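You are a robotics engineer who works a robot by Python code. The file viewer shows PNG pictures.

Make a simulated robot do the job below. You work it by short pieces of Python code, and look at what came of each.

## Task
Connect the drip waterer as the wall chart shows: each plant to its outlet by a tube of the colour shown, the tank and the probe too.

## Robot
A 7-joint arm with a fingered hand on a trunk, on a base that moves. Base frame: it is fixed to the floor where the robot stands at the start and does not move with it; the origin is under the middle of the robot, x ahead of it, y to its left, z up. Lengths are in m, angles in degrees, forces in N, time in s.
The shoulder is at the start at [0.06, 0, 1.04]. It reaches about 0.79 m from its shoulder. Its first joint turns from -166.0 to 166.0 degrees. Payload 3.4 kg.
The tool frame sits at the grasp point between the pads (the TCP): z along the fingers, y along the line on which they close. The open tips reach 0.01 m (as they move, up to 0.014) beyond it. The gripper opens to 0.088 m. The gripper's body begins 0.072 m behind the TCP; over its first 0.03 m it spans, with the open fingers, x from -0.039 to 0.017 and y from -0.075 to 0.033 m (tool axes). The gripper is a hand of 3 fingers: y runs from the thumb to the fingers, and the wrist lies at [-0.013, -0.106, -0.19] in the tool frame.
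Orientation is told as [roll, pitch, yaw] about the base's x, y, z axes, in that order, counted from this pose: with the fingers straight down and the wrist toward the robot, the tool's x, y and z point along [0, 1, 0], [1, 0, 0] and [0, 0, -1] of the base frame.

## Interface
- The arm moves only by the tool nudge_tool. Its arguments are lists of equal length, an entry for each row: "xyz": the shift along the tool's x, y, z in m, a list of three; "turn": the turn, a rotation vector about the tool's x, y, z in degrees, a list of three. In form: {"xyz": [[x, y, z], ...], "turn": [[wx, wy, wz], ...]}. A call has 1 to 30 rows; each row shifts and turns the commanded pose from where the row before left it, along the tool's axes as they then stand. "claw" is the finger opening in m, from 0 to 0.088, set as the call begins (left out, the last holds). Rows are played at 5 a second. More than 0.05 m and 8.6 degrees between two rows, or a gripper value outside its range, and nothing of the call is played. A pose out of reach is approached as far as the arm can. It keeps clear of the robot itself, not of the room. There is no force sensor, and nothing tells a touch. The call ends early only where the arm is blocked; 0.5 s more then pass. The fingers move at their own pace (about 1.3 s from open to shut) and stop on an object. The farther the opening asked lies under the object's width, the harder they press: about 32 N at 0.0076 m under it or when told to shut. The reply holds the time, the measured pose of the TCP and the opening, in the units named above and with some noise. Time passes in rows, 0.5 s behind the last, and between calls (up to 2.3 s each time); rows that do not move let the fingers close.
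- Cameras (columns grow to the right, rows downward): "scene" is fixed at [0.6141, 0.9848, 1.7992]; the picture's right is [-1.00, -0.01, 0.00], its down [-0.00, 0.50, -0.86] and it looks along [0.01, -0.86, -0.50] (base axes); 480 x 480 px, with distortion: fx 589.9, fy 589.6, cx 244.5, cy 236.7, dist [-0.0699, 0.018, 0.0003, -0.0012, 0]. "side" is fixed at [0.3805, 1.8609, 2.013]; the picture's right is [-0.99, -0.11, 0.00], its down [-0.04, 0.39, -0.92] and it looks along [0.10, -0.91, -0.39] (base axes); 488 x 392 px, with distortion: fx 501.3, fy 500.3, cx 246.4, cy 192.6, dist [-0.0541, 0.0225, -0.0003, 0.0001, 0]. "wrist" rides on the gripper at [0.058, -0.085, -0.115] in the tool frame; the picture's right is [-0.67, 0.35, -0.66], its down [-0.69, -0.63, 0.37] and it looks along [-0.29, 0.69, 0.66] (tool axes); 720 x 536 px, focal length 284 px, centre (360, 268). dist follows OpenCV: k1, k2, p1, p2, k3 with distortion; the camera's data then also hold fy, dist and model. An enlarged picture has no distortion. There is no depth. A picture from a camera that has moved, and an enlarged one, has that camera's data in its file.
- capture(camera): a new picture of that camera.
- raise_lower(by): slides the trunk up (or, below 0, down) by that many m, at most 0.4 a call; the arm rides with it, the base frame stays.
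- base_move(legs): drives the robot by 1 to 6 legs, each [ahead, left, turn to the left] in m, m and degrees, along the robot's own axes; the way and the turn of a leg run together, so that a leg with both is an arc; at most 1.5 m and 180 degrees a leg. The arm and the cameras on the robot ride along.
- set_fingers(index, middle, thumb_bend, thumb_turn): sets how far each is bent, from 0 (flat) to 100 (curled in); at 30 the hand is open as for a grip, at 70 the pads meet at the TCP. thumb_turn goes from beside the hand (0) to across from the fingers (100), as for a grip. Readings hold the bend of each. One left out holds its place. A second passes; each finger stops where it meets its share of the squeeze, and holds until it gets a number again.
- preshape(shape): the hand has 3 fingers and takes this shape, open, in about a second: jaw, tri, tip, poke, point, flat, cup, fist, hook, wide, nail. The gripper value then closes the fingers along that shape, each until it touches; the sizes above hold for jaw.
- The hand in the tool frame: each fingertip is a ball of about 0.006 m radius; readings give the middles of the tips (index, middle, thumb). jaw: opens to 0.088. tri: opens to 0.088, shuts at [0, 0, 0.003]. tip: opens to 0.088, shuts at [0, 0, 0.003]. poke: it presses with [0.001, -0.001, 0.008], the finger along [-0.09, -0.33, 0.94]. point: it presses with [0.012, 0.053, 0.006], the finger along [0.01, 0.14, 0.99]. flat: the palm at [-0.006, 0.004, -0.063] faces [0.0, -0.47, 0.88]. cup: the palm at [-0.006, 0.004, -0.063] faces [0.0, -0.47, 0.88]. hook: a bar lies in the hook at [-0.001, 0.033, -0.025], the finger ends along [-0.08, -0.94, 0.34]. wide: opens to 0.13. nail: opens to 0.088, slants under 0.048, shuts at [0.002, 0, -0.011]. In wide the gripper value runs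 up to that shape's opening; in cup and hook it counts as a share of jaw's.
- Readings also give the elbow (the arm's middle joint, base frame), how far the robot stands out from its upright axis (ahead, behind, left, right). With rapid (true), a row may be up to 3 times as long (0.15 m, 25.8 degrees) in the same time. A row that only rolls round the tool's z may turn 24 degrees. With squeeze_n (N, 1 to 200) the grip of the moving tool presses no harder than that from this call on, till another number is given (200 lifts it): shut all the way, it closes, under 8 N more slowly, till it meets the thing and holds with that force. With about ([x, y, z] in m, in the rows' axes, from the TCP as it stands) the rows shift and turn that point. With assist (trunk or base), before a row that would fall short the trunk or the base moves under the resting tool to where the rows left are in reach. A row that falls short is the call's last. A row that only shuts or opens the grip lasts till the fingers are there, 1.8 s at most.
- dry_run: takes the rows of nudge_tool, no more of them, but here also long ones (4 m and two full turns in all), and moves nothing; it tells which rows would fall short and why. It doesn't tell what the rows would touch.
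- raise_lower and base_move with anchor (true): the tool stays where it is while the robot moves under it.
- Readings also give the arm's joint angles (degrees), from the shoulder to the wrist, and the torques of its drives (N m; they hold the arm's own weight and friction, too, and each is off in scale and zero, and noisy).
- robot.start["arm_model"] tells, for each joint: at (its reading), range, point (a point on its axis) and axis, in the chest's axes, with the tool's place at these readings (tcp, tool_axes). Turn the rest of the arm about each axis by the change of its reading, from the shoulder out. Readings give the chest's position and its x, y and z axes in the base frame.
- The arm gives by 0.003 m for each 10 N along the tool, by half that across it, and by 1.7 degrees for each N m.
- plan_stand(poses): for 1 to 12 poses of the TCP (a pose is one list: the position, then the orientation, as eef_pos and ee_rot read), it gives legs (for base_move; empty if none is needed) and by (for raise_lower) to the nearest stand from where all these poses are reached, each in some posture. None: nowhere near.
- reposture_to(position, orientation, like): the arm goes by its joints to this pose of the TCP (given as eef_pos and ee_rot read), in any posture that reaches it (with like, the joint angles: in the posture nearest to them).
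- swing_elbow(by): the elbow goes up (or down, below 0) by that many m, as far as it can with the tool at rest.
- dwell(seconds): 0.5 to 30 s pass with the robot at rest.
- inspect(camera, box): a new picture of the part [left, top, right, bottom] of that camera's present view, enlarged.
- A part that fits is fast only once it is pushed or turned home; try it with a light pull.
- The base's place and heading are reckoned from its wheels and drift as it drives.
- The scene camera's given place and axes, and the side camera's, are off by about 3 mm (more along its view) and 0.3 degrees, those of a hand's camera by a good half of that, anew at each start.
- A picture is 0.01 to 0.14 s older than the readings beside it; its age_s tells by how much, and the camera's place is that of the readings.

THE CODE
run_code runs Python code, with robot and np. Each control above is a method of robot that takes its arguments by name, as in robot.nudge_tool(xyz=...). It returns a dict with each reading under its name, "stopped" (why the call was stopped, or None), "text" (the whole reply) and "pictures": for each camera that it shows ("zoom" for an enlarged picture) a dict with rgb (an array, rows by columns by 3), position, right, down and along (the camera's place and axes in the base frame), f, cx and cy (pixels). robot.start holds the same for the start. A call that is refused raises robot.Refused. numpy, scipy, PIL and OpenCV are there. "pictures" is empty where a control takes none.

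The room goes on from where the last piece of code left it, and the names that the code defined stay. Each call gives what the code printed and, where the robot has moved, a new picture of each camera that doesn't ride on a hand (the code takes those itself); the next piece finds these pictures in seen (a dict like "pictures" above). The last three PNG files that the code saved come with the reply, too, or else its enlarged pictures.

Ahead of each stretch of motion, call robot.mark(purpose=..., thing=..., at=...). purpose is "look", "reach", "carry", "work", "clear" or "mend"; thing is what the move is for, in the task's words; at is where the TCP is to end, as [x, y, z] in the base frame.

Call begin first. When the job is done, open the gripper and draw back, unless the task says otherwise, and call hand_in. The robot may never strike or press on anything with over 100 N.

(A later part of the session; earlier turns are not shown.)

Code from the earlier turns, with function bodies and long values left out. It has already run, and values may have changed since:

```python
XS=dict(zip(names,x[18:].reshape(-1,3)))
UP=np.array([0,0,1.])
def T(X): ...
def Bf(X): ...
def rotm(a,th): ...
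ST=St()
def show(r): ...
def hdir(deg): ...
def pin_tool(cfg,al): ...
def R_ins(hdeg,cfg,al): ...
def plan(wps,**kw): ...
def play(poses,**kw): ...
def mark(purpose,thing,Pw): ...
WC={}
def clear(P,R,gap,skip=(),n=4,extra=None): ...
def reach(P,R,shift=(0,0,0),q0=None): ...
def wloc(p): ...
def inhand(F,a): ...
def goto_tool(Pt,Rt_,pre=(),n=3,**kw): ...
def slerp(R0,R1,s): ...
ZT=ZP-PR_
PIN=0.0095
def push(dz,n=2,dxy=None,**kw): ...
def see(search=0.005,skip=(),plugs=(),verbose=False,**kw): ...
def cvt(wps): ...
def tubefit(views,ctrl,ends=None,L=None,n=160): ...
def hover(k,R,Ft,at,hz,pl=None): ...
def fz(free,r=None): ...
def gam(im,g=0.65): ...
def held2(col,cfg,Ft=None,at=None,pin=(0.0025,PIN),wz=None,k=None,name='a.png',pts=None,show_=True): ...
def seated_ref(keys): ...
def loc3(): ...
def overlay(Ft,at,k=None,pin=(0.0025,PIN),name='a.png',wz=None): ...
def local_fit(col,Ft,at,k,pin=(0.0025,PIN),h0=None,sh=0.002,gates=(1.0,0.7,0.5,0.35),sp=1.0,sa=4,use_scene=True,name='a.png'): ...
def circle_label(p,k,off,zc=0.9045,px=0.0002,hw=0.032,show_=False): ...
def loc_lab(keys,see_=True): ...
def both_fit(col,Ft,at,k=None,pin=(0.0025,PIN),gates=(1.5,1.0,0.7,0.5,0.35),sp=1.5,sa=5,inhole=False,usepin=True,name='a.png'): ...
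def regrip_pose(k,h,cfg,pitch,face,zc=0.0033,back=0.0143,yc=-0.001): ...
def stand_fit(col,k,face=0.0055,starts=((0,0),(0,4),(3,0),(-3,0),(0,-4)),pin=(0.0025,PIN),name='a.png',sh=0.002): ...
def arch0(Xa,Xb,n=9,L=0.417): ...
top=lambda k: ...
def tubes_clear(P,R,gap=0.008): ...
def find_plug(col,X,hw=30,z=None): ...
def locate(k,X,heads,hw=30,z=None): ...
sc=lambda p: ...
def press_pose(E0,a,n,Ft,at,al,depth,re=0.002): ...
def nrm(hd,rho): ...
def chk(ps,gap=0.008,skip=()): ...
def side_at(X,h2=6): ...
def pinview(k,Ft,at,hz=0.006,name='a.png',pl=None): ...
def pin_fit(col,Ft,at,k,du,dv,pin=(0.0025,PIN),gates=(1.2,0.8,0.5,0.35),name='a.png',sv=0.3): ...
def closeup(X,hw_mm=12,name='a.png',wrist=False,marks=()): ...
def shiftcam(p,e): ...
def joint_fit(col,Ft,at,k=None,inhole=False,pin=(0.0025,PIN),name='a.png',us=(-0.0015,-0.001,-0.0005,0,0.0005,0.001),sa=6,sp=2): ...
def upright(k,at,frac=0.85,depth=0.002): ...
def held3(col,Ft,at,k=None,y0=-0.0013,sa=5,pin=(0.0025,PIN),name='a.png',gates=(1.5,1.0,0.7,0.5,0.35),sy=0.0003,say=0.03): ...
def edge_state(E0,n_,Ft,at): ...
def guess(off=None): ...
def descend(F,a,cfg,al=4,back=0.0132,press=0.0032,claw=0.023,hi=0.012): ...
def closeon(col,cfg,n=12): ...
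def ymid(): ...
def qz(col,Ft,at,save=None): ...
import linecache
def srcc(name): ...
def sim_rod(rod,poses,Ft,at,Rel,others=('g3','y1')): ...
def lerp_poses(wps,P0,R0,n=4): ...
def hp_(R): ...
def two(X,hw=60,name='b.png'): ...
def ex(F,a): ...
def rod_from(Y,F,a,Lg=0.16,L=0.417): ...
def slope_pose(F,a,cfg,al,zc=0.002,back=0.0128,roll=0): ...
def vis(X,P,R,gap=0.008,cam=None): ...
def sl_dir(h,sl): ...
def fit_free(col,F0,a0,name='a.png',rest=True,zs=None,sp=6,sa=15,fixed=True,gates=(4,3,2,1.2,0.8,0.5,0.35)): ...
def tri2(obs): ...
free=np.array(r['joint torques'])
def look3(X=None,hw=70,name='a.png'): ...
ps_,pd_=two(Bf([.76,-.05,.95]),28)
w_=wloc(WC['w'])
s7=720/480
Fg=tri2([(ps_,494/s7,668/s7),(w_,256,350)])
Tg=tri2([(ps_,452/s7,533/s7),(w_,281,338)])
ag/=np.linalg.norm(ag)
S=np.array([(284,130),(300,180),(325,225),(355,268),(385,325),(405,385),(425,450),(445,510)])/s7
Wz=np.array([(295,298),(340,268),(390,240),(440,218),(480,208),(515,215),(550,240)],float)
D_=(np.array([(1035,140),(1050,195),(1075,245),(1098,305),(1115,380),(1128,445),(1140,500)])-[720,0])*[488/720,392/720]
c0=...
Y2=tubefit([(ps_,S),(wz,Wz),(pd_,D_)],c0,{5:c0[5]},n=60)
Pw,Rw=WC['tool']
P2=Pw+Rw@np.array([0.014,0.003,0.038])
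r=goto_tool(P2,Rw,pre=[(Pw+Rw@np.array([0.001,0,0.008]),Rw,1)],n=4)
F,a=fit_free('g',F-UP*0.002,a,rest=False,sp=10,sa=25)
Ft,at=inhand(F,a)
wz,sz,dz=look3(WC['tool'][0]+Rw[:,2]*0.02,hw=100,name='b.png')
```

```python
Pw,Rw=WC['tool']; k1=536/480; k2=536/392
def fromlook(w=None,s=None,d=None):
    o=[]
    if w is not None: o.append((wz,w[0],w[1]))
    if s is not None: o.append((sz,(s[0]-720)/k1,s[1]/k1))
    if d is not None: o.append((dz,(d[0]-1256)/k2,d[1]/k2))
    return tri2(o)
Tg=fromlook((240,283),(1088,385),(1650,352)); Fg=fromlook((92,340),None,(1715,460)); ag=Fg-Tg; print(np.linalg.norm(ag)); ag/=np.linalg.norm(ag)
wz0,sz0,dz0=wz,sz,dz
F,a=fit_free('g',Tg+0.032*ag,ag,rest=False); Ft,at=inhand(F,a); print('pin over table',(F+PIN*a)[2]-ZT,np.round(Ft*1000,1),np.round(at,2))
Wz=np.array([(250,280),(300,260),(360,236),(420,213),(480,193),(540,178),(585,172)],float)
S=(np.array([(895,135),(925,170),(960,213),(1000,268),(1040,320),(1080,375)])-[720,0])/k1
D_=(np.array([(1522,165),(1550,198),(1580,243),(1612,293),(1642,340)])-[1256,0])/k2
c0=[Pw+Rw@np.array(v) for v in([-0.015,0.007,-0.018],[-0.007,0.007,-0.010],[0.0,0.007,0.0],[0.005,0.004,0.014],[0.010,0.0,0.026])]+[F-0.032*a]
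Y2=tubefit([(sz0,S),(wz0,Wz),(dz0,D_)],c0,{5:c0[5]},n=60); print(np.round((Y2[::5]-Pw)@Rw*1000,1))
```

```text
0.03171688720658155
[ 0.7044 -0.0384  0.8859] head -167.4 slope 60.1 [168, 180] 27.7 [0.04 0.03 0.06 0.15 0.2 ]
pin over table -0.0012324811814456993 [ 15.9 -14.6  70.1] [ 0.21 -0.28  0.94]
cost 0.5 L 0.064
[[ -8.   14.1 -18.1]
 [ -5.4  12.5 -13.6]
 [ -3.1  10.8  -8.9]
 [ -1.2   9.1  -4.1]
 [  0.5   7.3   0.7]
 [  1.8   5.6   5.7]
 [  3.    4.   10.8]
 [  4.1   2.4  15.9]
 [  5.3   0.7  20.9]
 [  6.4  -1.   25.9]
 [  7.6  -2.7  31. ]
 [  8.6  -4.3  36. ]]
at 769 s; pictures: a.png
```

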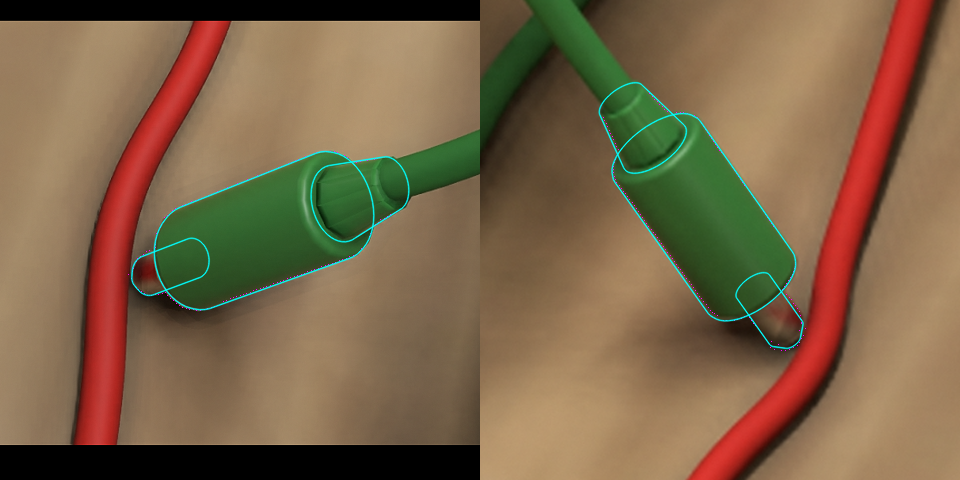

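```python
r=robot.set_fingers(index=65,middle=70,thumb_bend=68); ST.last=r; show(r)
Pw,Rw=WC['tool']; R2=R_ins(-28,1,100); P2=Pw+Bf([-0.033,0.020,0.0]); 
r=goto_tool(P2,R2,n=5); guess(); wz,sz,dz=look3(WC['tool'][0]+Rw[:,2]*0.02,hw=100); two(Bf([.82,-.10,.96]),55);
```

```text
t 770.3 stopped None TCP(dtz) [ 0.7391 -0.036   0.952 ] off cmd mm [0.6 1.9 0.3] deg [ 0.   0.1 -0.1] gap 0.0068
  q [34.6, 45.2, 28.4, 68.9, 19.2, 75.8, -82.5] tq [0.18, -10.61, 2.27, -6.16, 0.33, 0.32, 0.04] elbow [ 0.4511 -0.1078  1.2088] tips [[0.0041, 0.0119, 0.0033], [-0.0094, 0.006, 0.0025], [-0.0043, -0.008, 0.0029]] [64.0, 70.0, 69.0, 100.0]
t 772.1 stopped None TCP(dtz) [ 0.7076 -0.0154  0.9522] off cmd mm [2.1 2.4 0.5] deg [0.4 0.1 0. ] gap 0.0068
  q [39.9, 32.3, 30.8, 89.5, 25.1, 63.4, -84.0] tq [0.31, -9.3, 2.4, -5.55, 0.38, 0.32, 0.09] elbow [ 0.4087 -0.0938  1.2513] tips [[0.0041, 0.0119, 0.0033], [-0.0094, 0.006, 0.0025], [-0.0043, -0.008, 0.0029]] [65.0, 70.0, 69.0, 100.0]
loc ['IN'] cost 1.7 tool-reading mm [-0.5  0.8 -1.9] tool-cmd [ 1.5  3.3 -1.4] sd [1.17 0.71 0.97] rot [0.09 0.06 0.05]
at 772 s; pictures: scene, side, a.png, b.png
```

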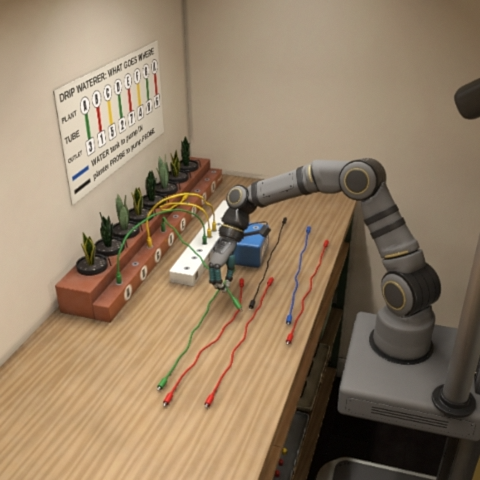

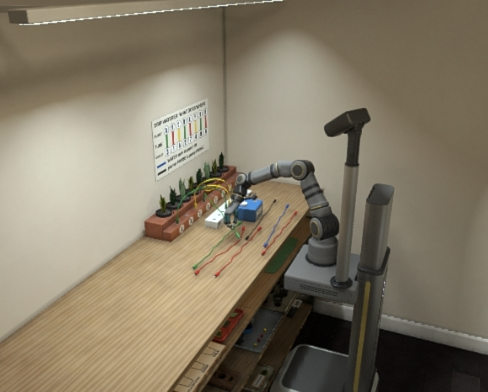

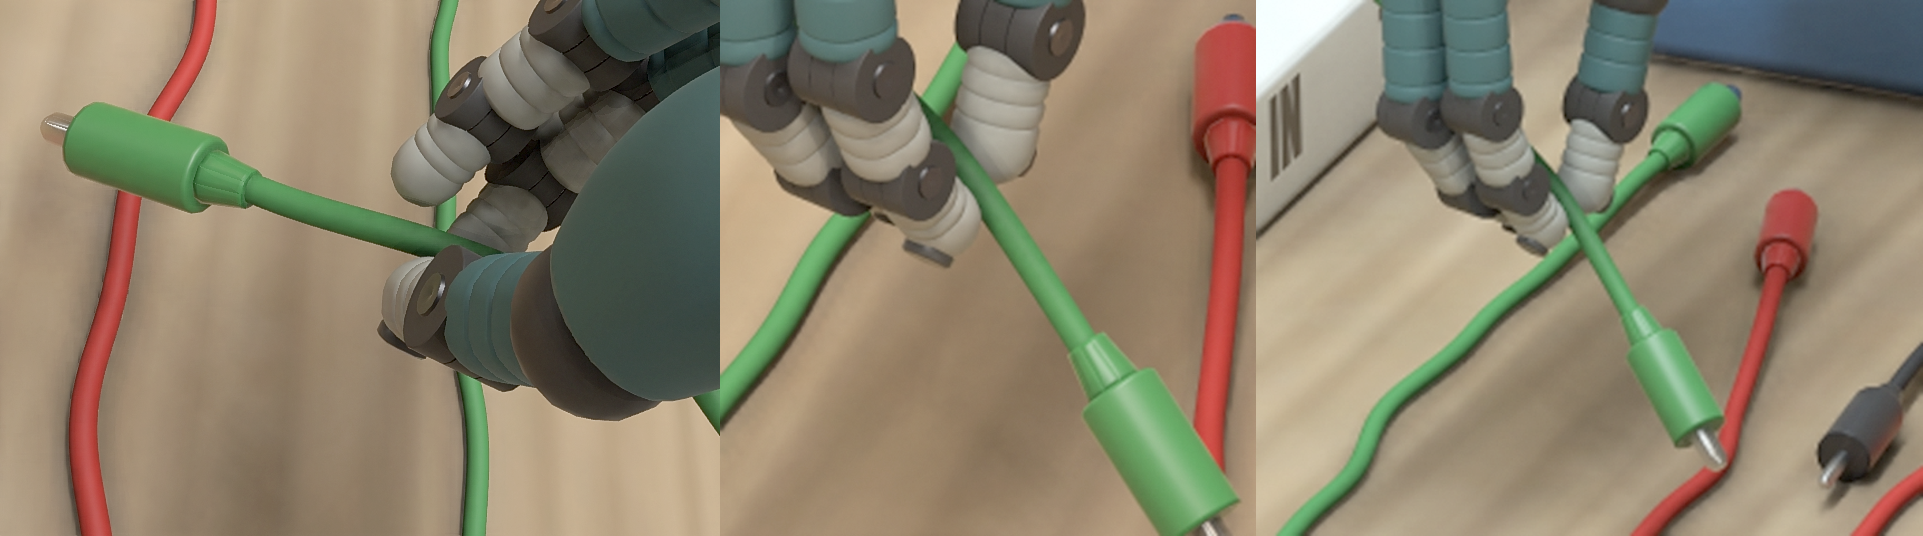

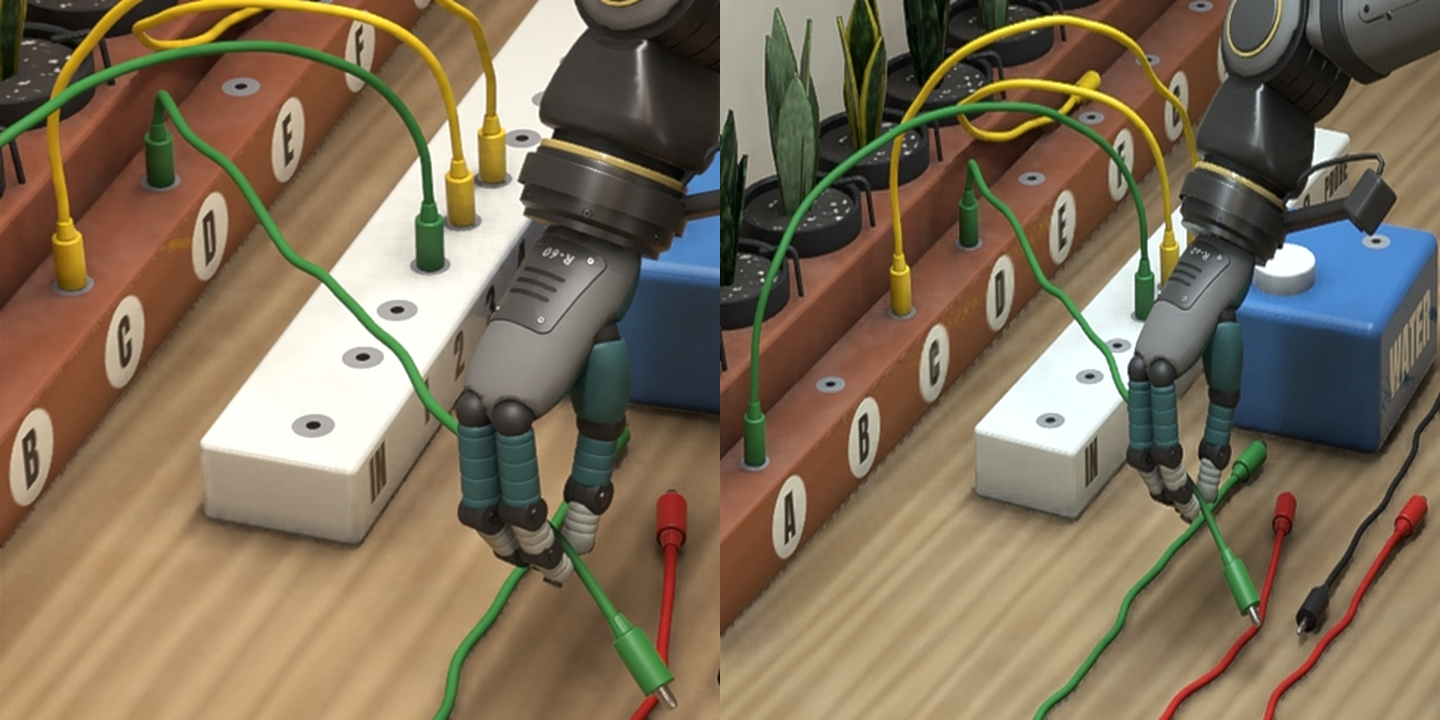

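```python
Pw,Rw=WC['tool']; wz0,sz0,dz0=wz,sz,dz
Tg=fromlook((254,189),(1088,345),(1634,312)); Fg=fromlook((80,135),(1205,510),(1700,430)); ag=Fg-Tg; print(np.linalg.norm(ag)); ag/=np.linalg.norm(ag)
F,a=fit_free('g',Tg+0.032*ag,ag,rest=False); Ft,at=inhand(F,a); print('pin over table',(F+PIN*a)[2]-ZT,np.round(Ft*1000,1),np.round(at,2))
Wz=np.array([(265,192),(310,208),(360,223),(410,236),(450,245)],float)
S=(np.array([(930,118),(960,158),(990,200),(1020,243),(1050,288),(1080,332)])-[720,0])/k1
D_=(np.array([(1545,170),(1570,203),(1595,243),(1612,273),(1628,302)])-[1256,0])/k2
c0=[F-0.032*a-a*s for s in(0.055,0.044,0.033,0.022,0.011,0)]
Y2=tubefit([(sz0,S),(wz0,Wz),(dz0,D_)],c0,{5:c0[5]},n=60); print(np.round((Y2[::5]-Pw)@Rw*1000,1))
```

```text
0.031627607475976614
[0.6611 0.0093 0.9097] head 149.2 slope 37.1 [178, 202] 27.0 [0.03 0.04 0.05 0.17 0.18]
pin over table 0.025024896978969813 [43.4  2.1 49.5] [0.68 0.04 0.73]
cost 0.4 L 0.052
[[-13.5   0.7 -11.7]
 [-10.6   1.   -8.4]
 [ -7.6   0.9  -5.3]
 [ -4.5   0.7  -2.1]
 [ -1.5   0.5   1. ]
 [  1.5   0.2   4.2]
 [  4.4   0.1   7.4]
 [  7.4   0.   10.7]
 [ 10.3   0.1  13.9]
 [ 13.4   0.3  17.1]
 [ 16.4   0.5  20.3]
 [ 19.4   0.7  23.4]]
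at 772 s; pictures: a.png
```

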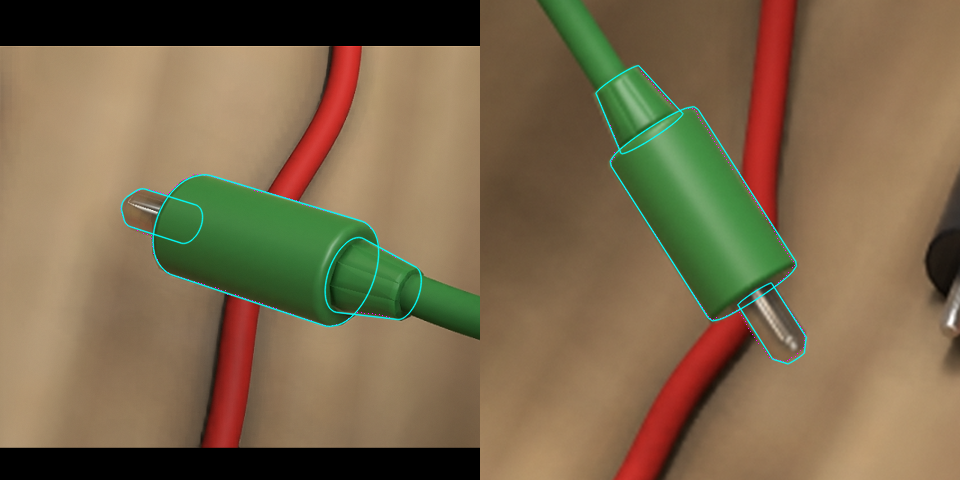

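```python
Pw,Rw=WC['tool']; CR=np.array([-0.004,0.0005,-0.001]); R2=R_ins(-34,1,124); P2=Pw+Rw@CR+hdir(146)*0.031-UP*0.006-R2@CR; print(reach(P2,R2),clear(P2,R2,0.006))
r=goto_tool(P2,R2,n=5); guess(); Pw,Rw=WC['tool']; print(fz(free))
a_=Rw@pin_tool(1,58); F,a=fit_free('g',Pw+Rw@np.array([0,0,0.003])+0.033*a_,a_,rest=False,sp=10,sa=20,gates=(6,4,3,2,1.2,0.8,0.5,0.35)); Ft,at=inhand(F,a); print(np.round(Ft*1000,1),np.round(at,2)); wz,sz,dz=look3(name='b.png')
```

```text
(np.float64(0.474), [38, 41, 28, 83, 29, 77, -69], 0.0) [('mtip-table', 53.4), ('mid-table', 57.1), ('wrist-cap', 102.5), ('palm-table', 105.7)]
t 774.1 stopped None TCP(dtz) [0.6808 0.0015 0.9491] off cmd mm [0.5 1.8 1.7] deg [ 0.1 -0.1 -0.2] gap 0.0072
  q [38.4, 41.0, 28.5, 83.1, 28.6, 76.7, -69.0] tq [-0.03, -9.32, 2.55, -5.27, 0.46, 0.98, 0.13] elbow [ 0.432  -0.1122  1.2194] tips [[0.0041, 0.0119, 0.0033], [-0.009, 0.007, 0.0026], [-0.0047, -0.0094, 0.0021]] [65.0, 69.0, 68.0, 100.0]
loc [] cost 0 tool-reading mm [ 0.9 -0.6 -1.6] tool-cmd [1.5 1.2 0.1] sd [1. 1. 1.] rot [0. 0. 0.]
[ 3.1 -1.5 -0.2]
[0.6483 0.0324 0.9265] head 135.3 slope 15.8 [179, 129] 22.0 [0.04 0.07 0.06 0.19 0.2 ]
[25.8  7.8 41. ] [0.64 0.18 0.75]
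at 774 s; pictures: scene, side, a.png, b.png
```

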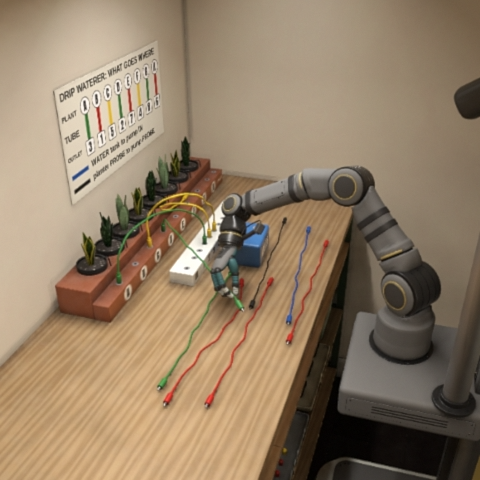

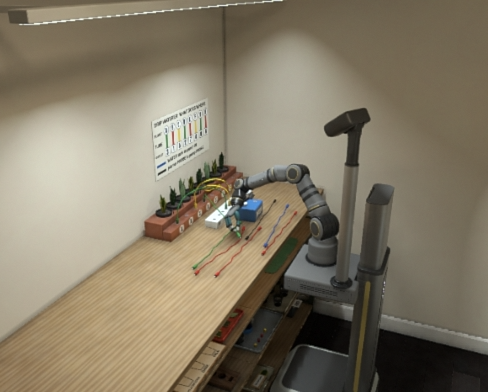

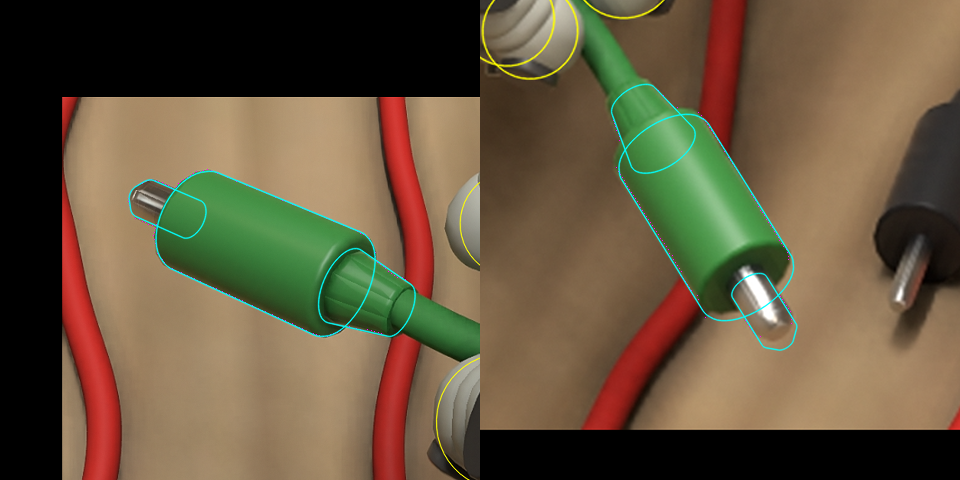

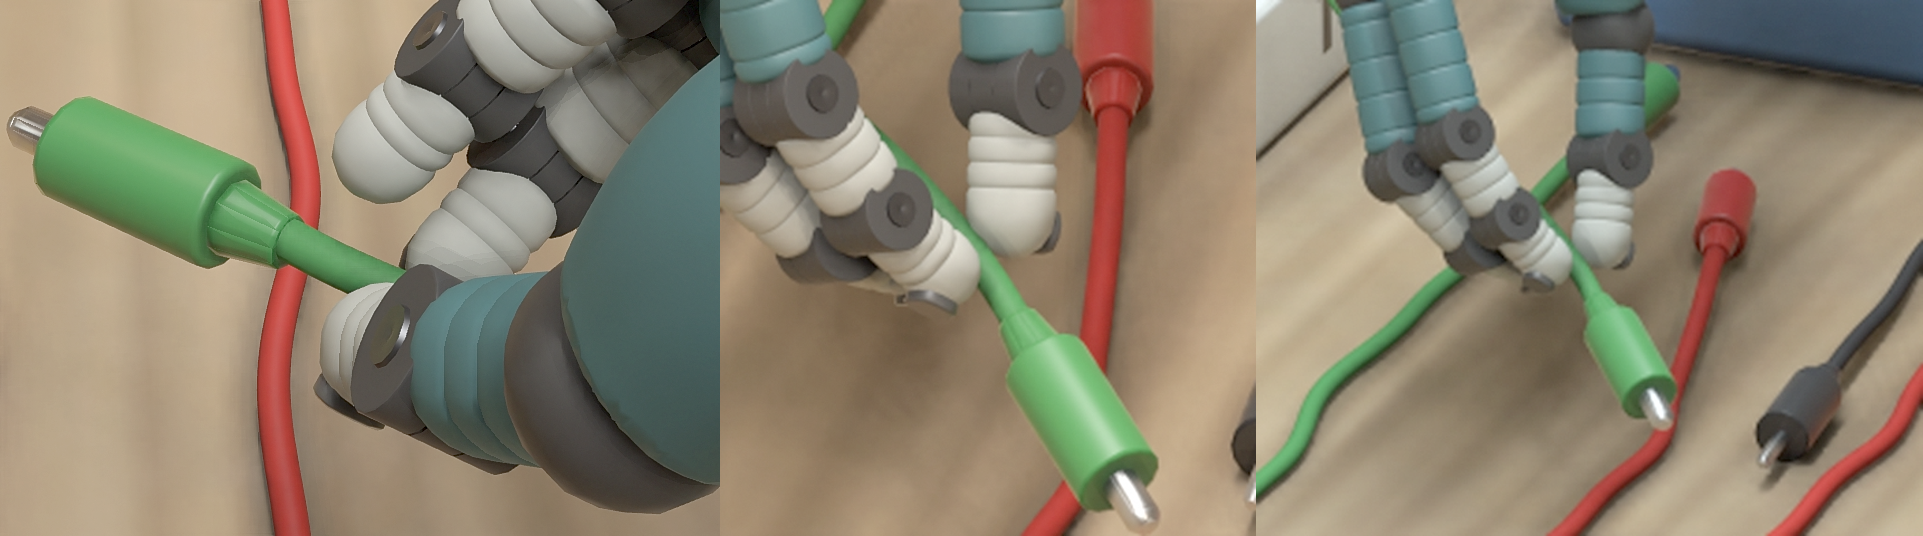

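```python
ks=sorted([k for k in linecache.cache if k.startswith('code') and k[4:].isdigit()],key=lambda s:int(s[4:]))
Pw,Rw=WC['tool']; CR=np.array([-0.0066,-0.0012,0.003])
def at_cr(X,R): return (X-R@CR,R)
wp=[at_cr(Bf([.725,-.045,.975]),R_ins(-34,1,106)),at_cr(Bf([.765,-.10,1.0]),R_ins(-32,1,86)),at_cr(Bf([.81,-.16,1.008]),R_ins(-30,1,66)),at_cr(Bf([.843,-.201,1.0]),R_ins(-30,1,55))]
chk(plan(cvt(wp)),0.006); print([reach(*w)[0] for w in wp])
mark('carry','green tube plug to pump outlet 2',wp[-1][0]); Wc=cvt(wp)
r=play(plan([w+(3,) for w in Wc[:2]])); guess(); Pw,Rw=WC['tool']
def hang(col,Ft,at,name='a.png',sp=10,sa=20,gates=(6,4,3,2,1.2,0.8,0.5,0.35)):
    Pw,Rw=WC['tool']; F,a=fit_free(col,Pw+Rw@Ft,Rw@at,rest=False,sp=sp,sa=sa,gates=gates,name=name); Ft,at=inhand(F,a); print('  in hand',np.round(Ft*1000,1),np.round(at,2),'axis at tips',np.round((Ft+(0.003-Ft[2])/at[2]*at)*1000,1),round((Ft[2]-0.003)/at[2]*1000,1)); return Ft,at
Ft,at=hang('g',Ft,at); two(Bf([.86,-.13,1.0]),55);
```

```text
qcost (np.float64(7.092983986436337), np.float64(133.54172420357253), np.float64(42.16659904064539), 1.8113137979270517e-05, [50, 41, 33, 72, 25, 42, -117])
sim (11, [('ttip-tube3', 30.1), ('thumb-tube3', 32.9), ('mtip-tube3', 43.7), ('itip-tube3', 46.6), ('thumb-tank', 53.2)], [50, 41, 33, 72, 25, 42, -117], 0.0)
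tubes {'g3': ('ttip', 33.4), 'y2': ('thumb', 69.0), 'y1': ('palm', 48.6), 'g1': ('mid', 0.8)}
[np.float64(0.487), np.float64(0.492), np.float64(0.494), np.float64(0.503)]
t 776.3 stopped None TCP(dtz) [ 0.7606 -0.0954  1.0037] off cmd mm [0.9 1.4 0.2] deg [ 0.   0.1 -0.2] gap 0.0072
  q [41.9, 33.3, 28.3, 75.9, 22.5, 63.7, -87.2] tq [0.56, -9.79, 2.24, -6.42, 0.32, -0.06, 0.04] elbow [ 0.4092 -0.1022  1.2476] tips [[0.0041, 0.0119, 0.0033], [-0.009, 0.007, 0.0026], [-0.0042, -0.0088, 0.0018]] [65.0, 69.0, 68.0, 100.0]
loc ['1', 'IN', '2'] cost 2.7 tool-reading mm [-0.4  1.8 -0.6] tool-cmd [ 0.5  3.2 -0.5] sd [0.53 0.4  0.52] rot [ 0.15 -0.   -0.05]
[ 0.7536 -0.1133  0.9518] head -138.7 slope 69.7 [39, 150] 19.8 [0.05 0.08 0.1  0.44 0.32]
  in hand [ -0.8 -18.5  50.9] [ 0.16 -0.33  0.93] axis at tips [-9.1 -1.3  3. ] 51.5
at 776 s; pictures: scene, side, a.png, b.png
```

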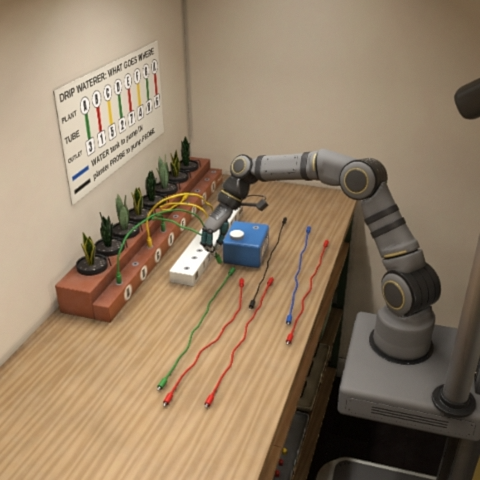

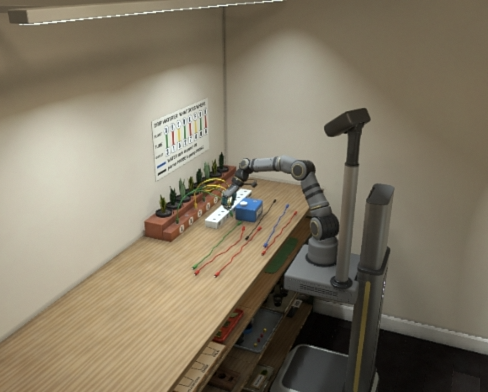

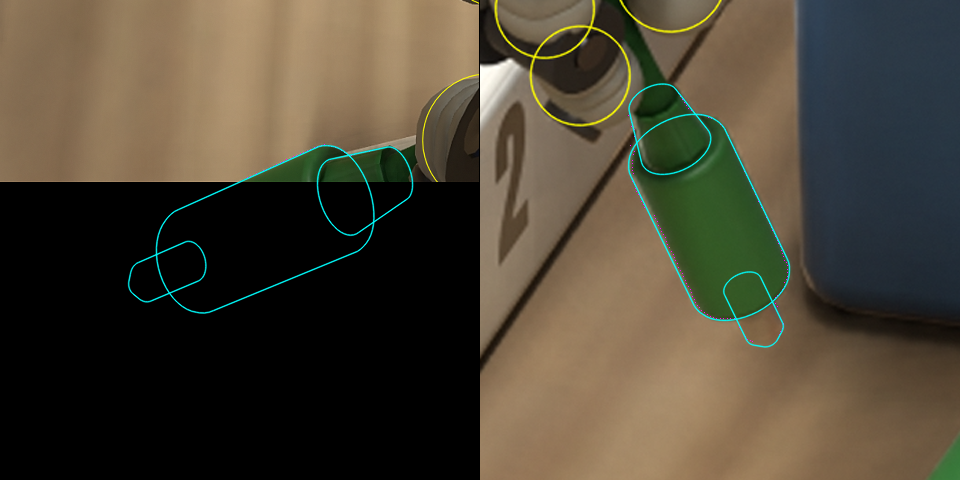

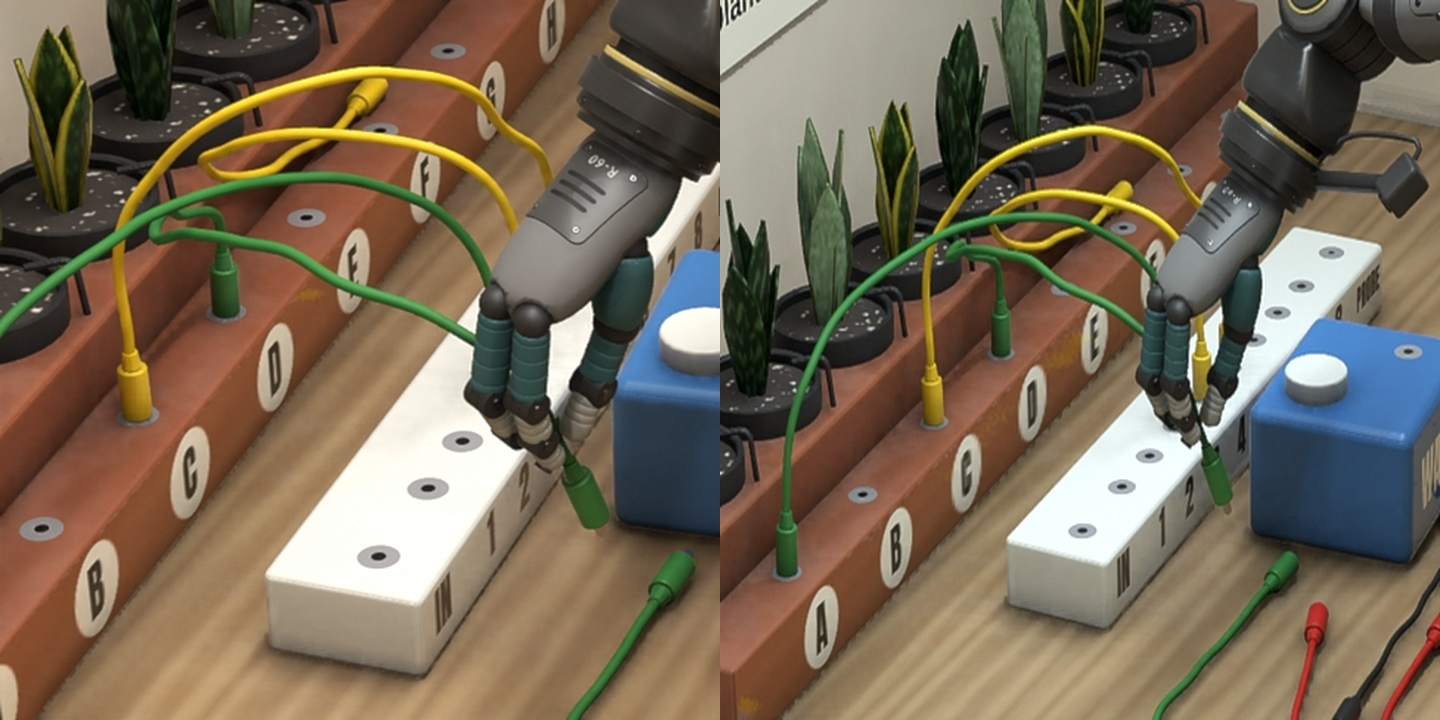

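```python
Ft,at=hang('g',Ft,at,gates=(2,1.2,0.8,0.5,0.35)); Pw,Rw=WC['tool']
def rot_to(a,b,k=1.0):
    v=np.cross(a,b); s=np.linalg.norm(v); return rotm(v/s,k*np.arctan2(s,a@b)) if s>1e-6 else np.eye(3)
R2=rot_to(Rw@at,-UP,1.35)@Rw; P2=XS['2']+UP*0.024-Rw@np.zeros(3)-(R2@CR)+UP*(np.linalg.norm(Ft-CR)+PIN)+Bf([-0.004,0.004,0])
print(hp_(R2),reach(P2,R2),clear(P2,R2,0.006),tubes_clear(P2,R2))
for dh in(-10,-20):
    R3=rotm(UP,np.radians(dh))@R2; print(dh,reach(P2,R3),clear(P2-UP*0.03,R3,0.006),tubes_clear(P2-UP*0.03,R3))
```

```text
[ 0.7537 -0.1131  0.9518] head -138.6 slope 70.4 [167, 133] 18.7 [0.04 0.03 0.08 0.15 0.27]
  in hand [ -0.8 -18.3  50.9] [ 0.16 -0.32  0.93] axis at tips [-8.9 -1.8  3. ] 51.3
[34, 62, 25, -30] (np.float64(0.568), [45, 66, 33, 32, 34, 78, -100], 0.0001) [('thumb-tube3', 34.4), ('ttip-tube3', 36.3), ('mtip-tube3', 49.4), ('ttip-plug3', 52.9)] [('g3', 'mid', np.float64(29.1)), ('y2', 'thumb', np.float64(66.6)), ('y1', 'palm', np.float64(16.8)), ('g1', 'mid', np.float64(42.5))]
-10 (np.float64(0.538), [52, 54, 34, 56, 39, 61, -102], 0.0) [('thumb-tube3', 29.0), ('thumb-tank', 31.4), ('ttip-tube3', 32.5), ('thumb-plug3', 33.6)] [('g3', 'mid', np.float64(30.3)), ('y2', 'palm', np.float64(65.0)), ('y1', 'palm', np.float64(29.4)), ('g1', 'mid', np.float64(46.4))]
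-20 (np.float64(0.509), [56, 47, 35, 70, 44, 47, -103], 0.0) [('thumb-tank', 29.7), ('thumb-tube3', 32.4), ('ttip-tube3', 33.5), ('thumb-cap', 34.7)] [('g3', 'mid', np.float64(28.5)), ('y2', 'palm', np.float64(68.6)), ('y1', 'palm', np.float64(32.8)), ('g1', 'mid', np.float64(47.4))]
at 776 s; pictures: a.png
```

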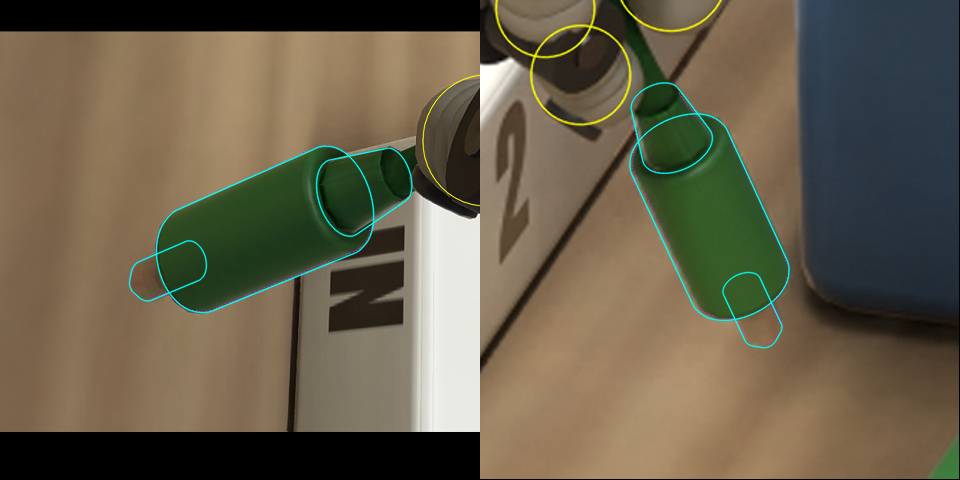

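```python
R3=rotm(UP,np.radians(-12))@R2; P3=P2+R2@CR-R3@CR
r=play(plan(cvt([at_cr(Bf([.805,-.145,1.012]),slerp(Rw,R3,0.6))+(3,),(P3,R3,4)]))); see(); Pw,Rw=WC['tool']
def rep(k,Ft,at,pl=None):
    Pw,Rw=WC['tool']; F,a=Pw+Rw@Ft,Rw@at; print('  tip-socket',np.round(T(F+(pl or PIN)*a-XS[k])*1000,2),'tilt',np.round(np.degrees(T(a)[:2]),1)); return F,a
Ft,at=hang('g',Ft,at); Ft,at=hang('g',Ft,at,gates=(2,1.2,0.8,0.5,0.35)); F,a=rep('2',Ft,at); two(Bf([.88,-.15,1.0]),55);
```

```text
t 778.6 stopped None TCP(dtz) [ 0.8377 -0.1944  1.007 ] off cmd mm [ 0.7  0.7 -0.5] deg [ 0.2  0.  -0.5] gap 0.0073
  q [52.9, 52.8, 34.5, 58.4, 39.5, 57.5, -102.2] tq [0.32, -11.15, 3.14, -6.05, 0.49, 0.07, 0.06] elbow [ 0.4207 -0.1726  1.1806] tips [[0.0041, 0.0119, 0.0033], [-0.0088, 0.0072, 0.004], [-0.0042, -0.0088, 0.0018]] [65.0, 69.0, 68.0, 100.0]
loc ['2', '1', 'IN', 'B'] cost 2.6 tool-reading mm [-0.6  1.3 -0.1] tool-cmd [ 0.1  2.  -0.6] sd [0.36 0.25 0.39] rot [ 0.06 -0.    0.17]
[ 0.8434 -0.199   0.9548] head 15.1 slope 87.7 [180, 146] 22.6 [0.04 0.03 0.06 0.16 0.18]
  in hand [  1.2 -22.7  47.6] [ 0.16 -0.4   0.9 ] axis at tips [-7.  -2.8  3. ] 49.5
[ 0.8434 -0.199   0.9548] head 14.8 slope 87.7 [179, 164] 26.8 [0.04 0.03 0.06 0.17 0.18]
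  in hand [  1.2 -22.7  47.7] [ 0.16 -0.4   0.9 ] axis at tips [-7.  -2.8  3. ] 49.6
  tip-socket [-2.49  3.92 25.47] tilt [2.2 0.6]
at 779 s; pictures: scene, side, a.png, b.png
```

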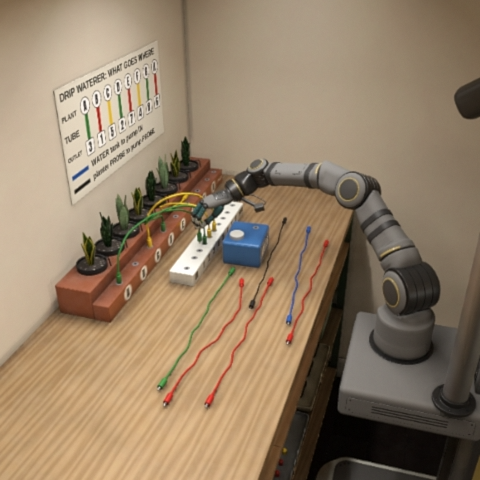

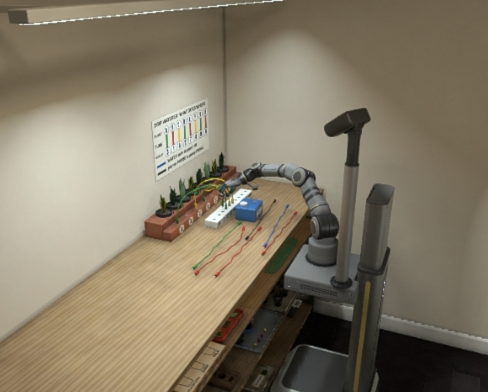

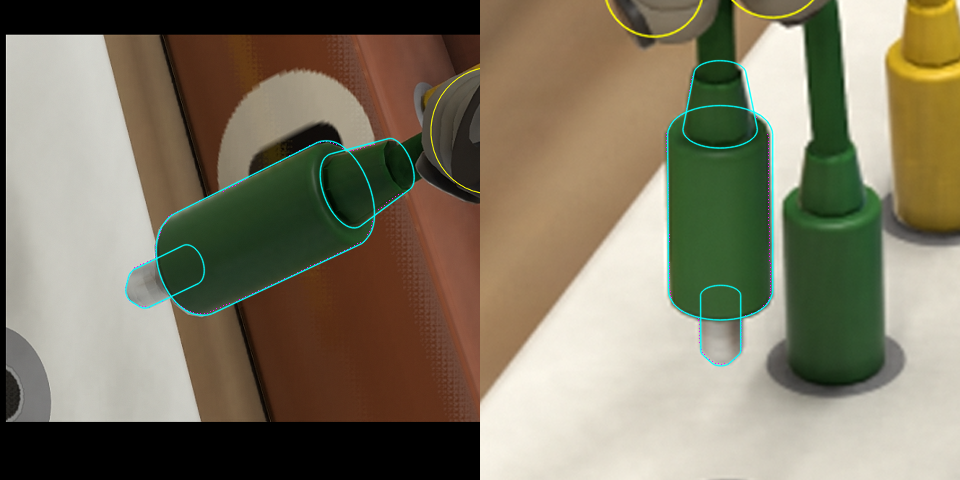

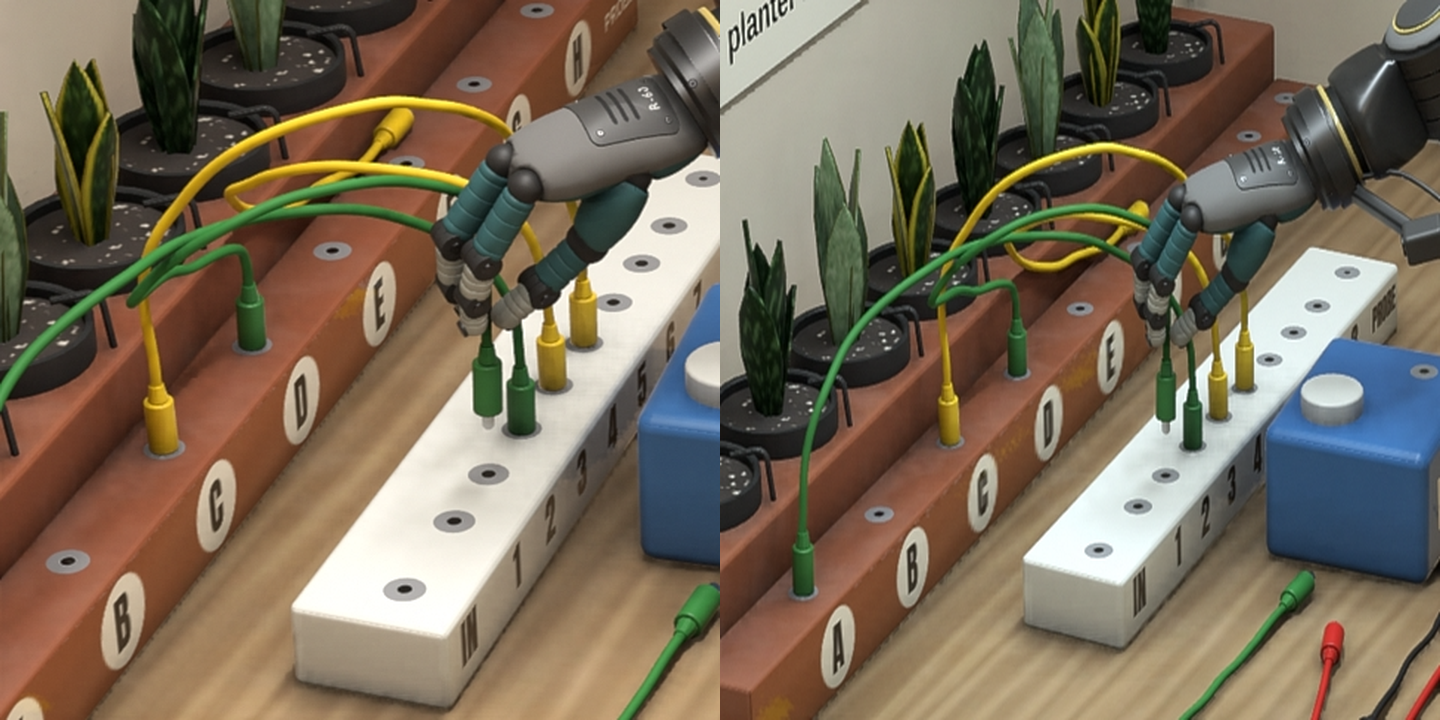

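```python
def aim_tip(k,Ft,at,hz,kr=1.0,n=2.5,pl=None,**kw):
    Pw,Rw=WC['tool']; R2=rot_to(Rw@at,-UP,kr)@Rw; return goto_tool(hover(k,R2,Ft,at,hz,pl),R2,n=n,**kw)
mark('work','green tube plug into pump outlet 2',Pw-UP*0.03)
r=aim_tip('2',Ft,at,0.003); free=np.array(r['joint torques']); see(); Ft,at=hang('g',Ft,at,gates=(2,1.2,0.8,0.5,0.35)); F,a=rep('2',Ft,at); closeup(XS['2']+UP*0.004,12,name='b.png',wrist=True,marks=[XS['2']])
```

```text
t 779.9 stopped None TCP(dtz) [ 0.842  -0.1977  0.9858] off cmd mm [0.  0.7 0.7] deg [ 0.2  0.2 -0.1] gap 0.0073
  q [50.3, 56.3, 32.4, 54.2, 37.2, 58.5, -100.5] tq [-0.13, -11.58, 2.65, -6.57, 0.38, 0.21, 0.12] elbow [ 0.4359 -0.1702  1.1646] tips [[0.0041, 0.0119, 0.0033], [-0.0088, 0.0072, 0.004], [-0.0042, -0.0088, 0.0018]] [65.0, 69.0, 68.0, 100.0]
loc ['2', '1', 'IN', 'B'] cost 3.7 tool-reading mm [ 0.2  1.3 -0.4] tool-cmd [0.2 2.1 0.3] sd [0.38 0.2  0.37] rot [ 0.12 -0.22  0.15]
[ 0.8463 -0.2031  0.933 ] head 163.5 slope 89.7 [178, 152] 29.2 [0.05 0.03 0.07 0.16 0.23]
  in hand [  1.1 -22.9  47.8] [ 0.17 -0.4   0.9 ] axis at tips [-7.3 -2.9  3. ] 49.8
  tip-socket [-0.05 -0.22  3.66] tilt [-0.3  0.1]
at 780 s; pictures: scene, side, a.png, b.png
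```

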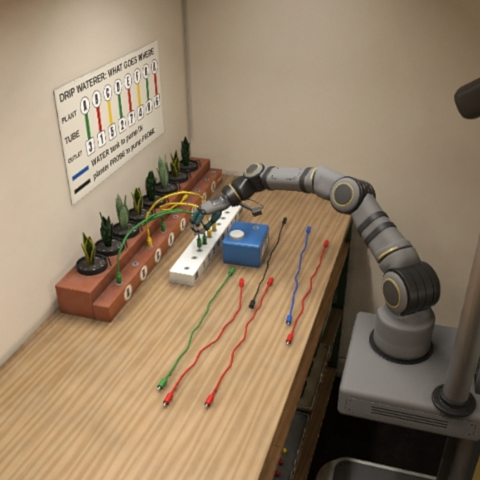

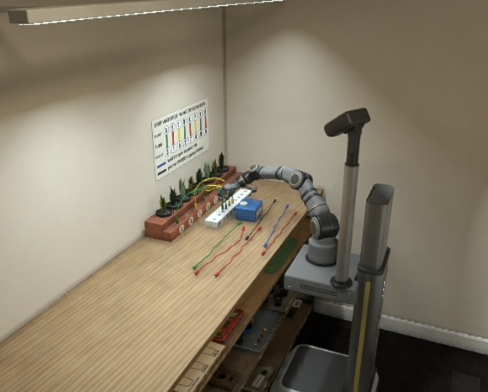

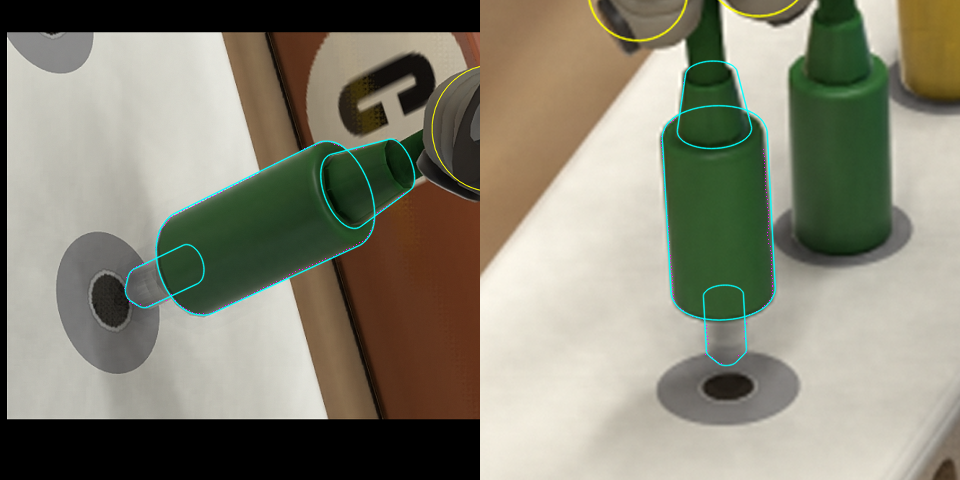

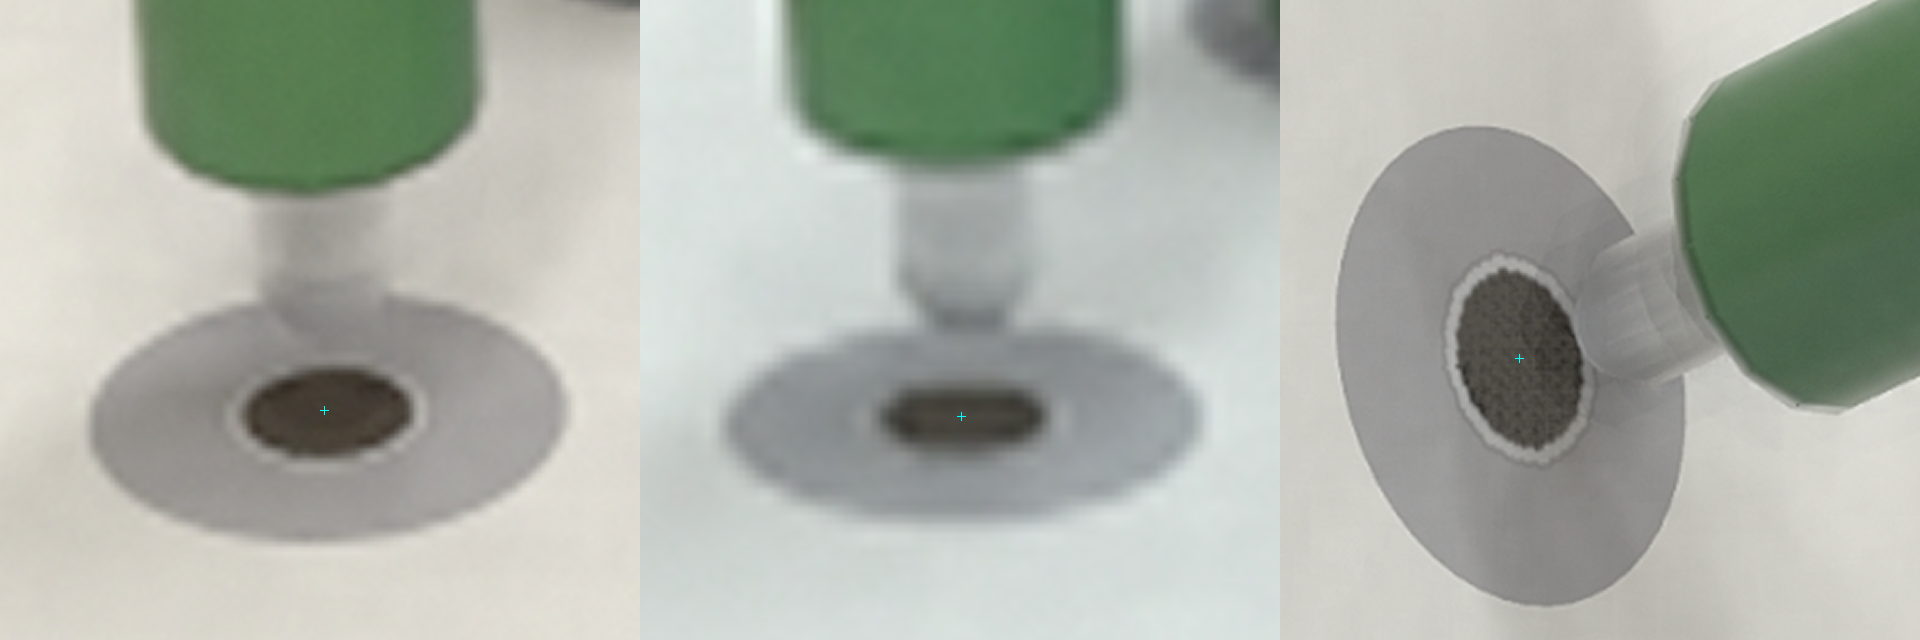

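```python
r=push(0.0102,n=3,dxy=Bf([-0.0001,0.0002,0])); print(fz(free)); see(skip=('2',)); Ft,at=hang('g',Ft,at,gates=(3,2,1.2,0.8,0.5,0.35)); F,a=rep('2',Ft,at)
```

```text
t 781.1 stopped None TCP(dtz) [ 0.8424 -0.198   0.9754] off cmd mm [0.5 0.2 0.5] deg [ 0.2  0.2 -0.1] gap 0.007
  q [50.5, 57.1, 32.5, 55.0, 37.4, 57.6, -101.8] tq [0.26, -11.56, 2.59, -6.52, 0.41, 0.19, 0.05] elbow [ 0.4344 -0.1727  1.1619] tips [[0.0041, 0.0119, 0.0033], [-0.0091, 0.007, 0.0027], [-0.0037, -0.0085, 0.0012]] [65.0, 69.0, 68.0, 100.0]
[ 0.1  0.4 -0.3]
loc ['1', 'IN', 'B'] cost 3.5 tool-reading mm [-0.1  2.  -0.6] tool-cmd [ 0.4  2.3 -0.2] sd [0.55 0.25 0.5 ] rot [ 0.1  -0.25  0.15]
[ 0.8468 -0.203   0.9261] head 124.5 slope 87.8 [136, 111] 22.7 [0.04 0.04 0.14 0.16 0.24]
  in hand [ -0.1 -21.3  44.5] [ 0.2  -0.39  0.9 ] axis at tips [-9.5 -3.3  3. ] 46.2
  tip-socket [ 0.33  0.08 -3.16] tilt [-1.3  1.8]
at 781 s; pictures: scene, side, a.png
```

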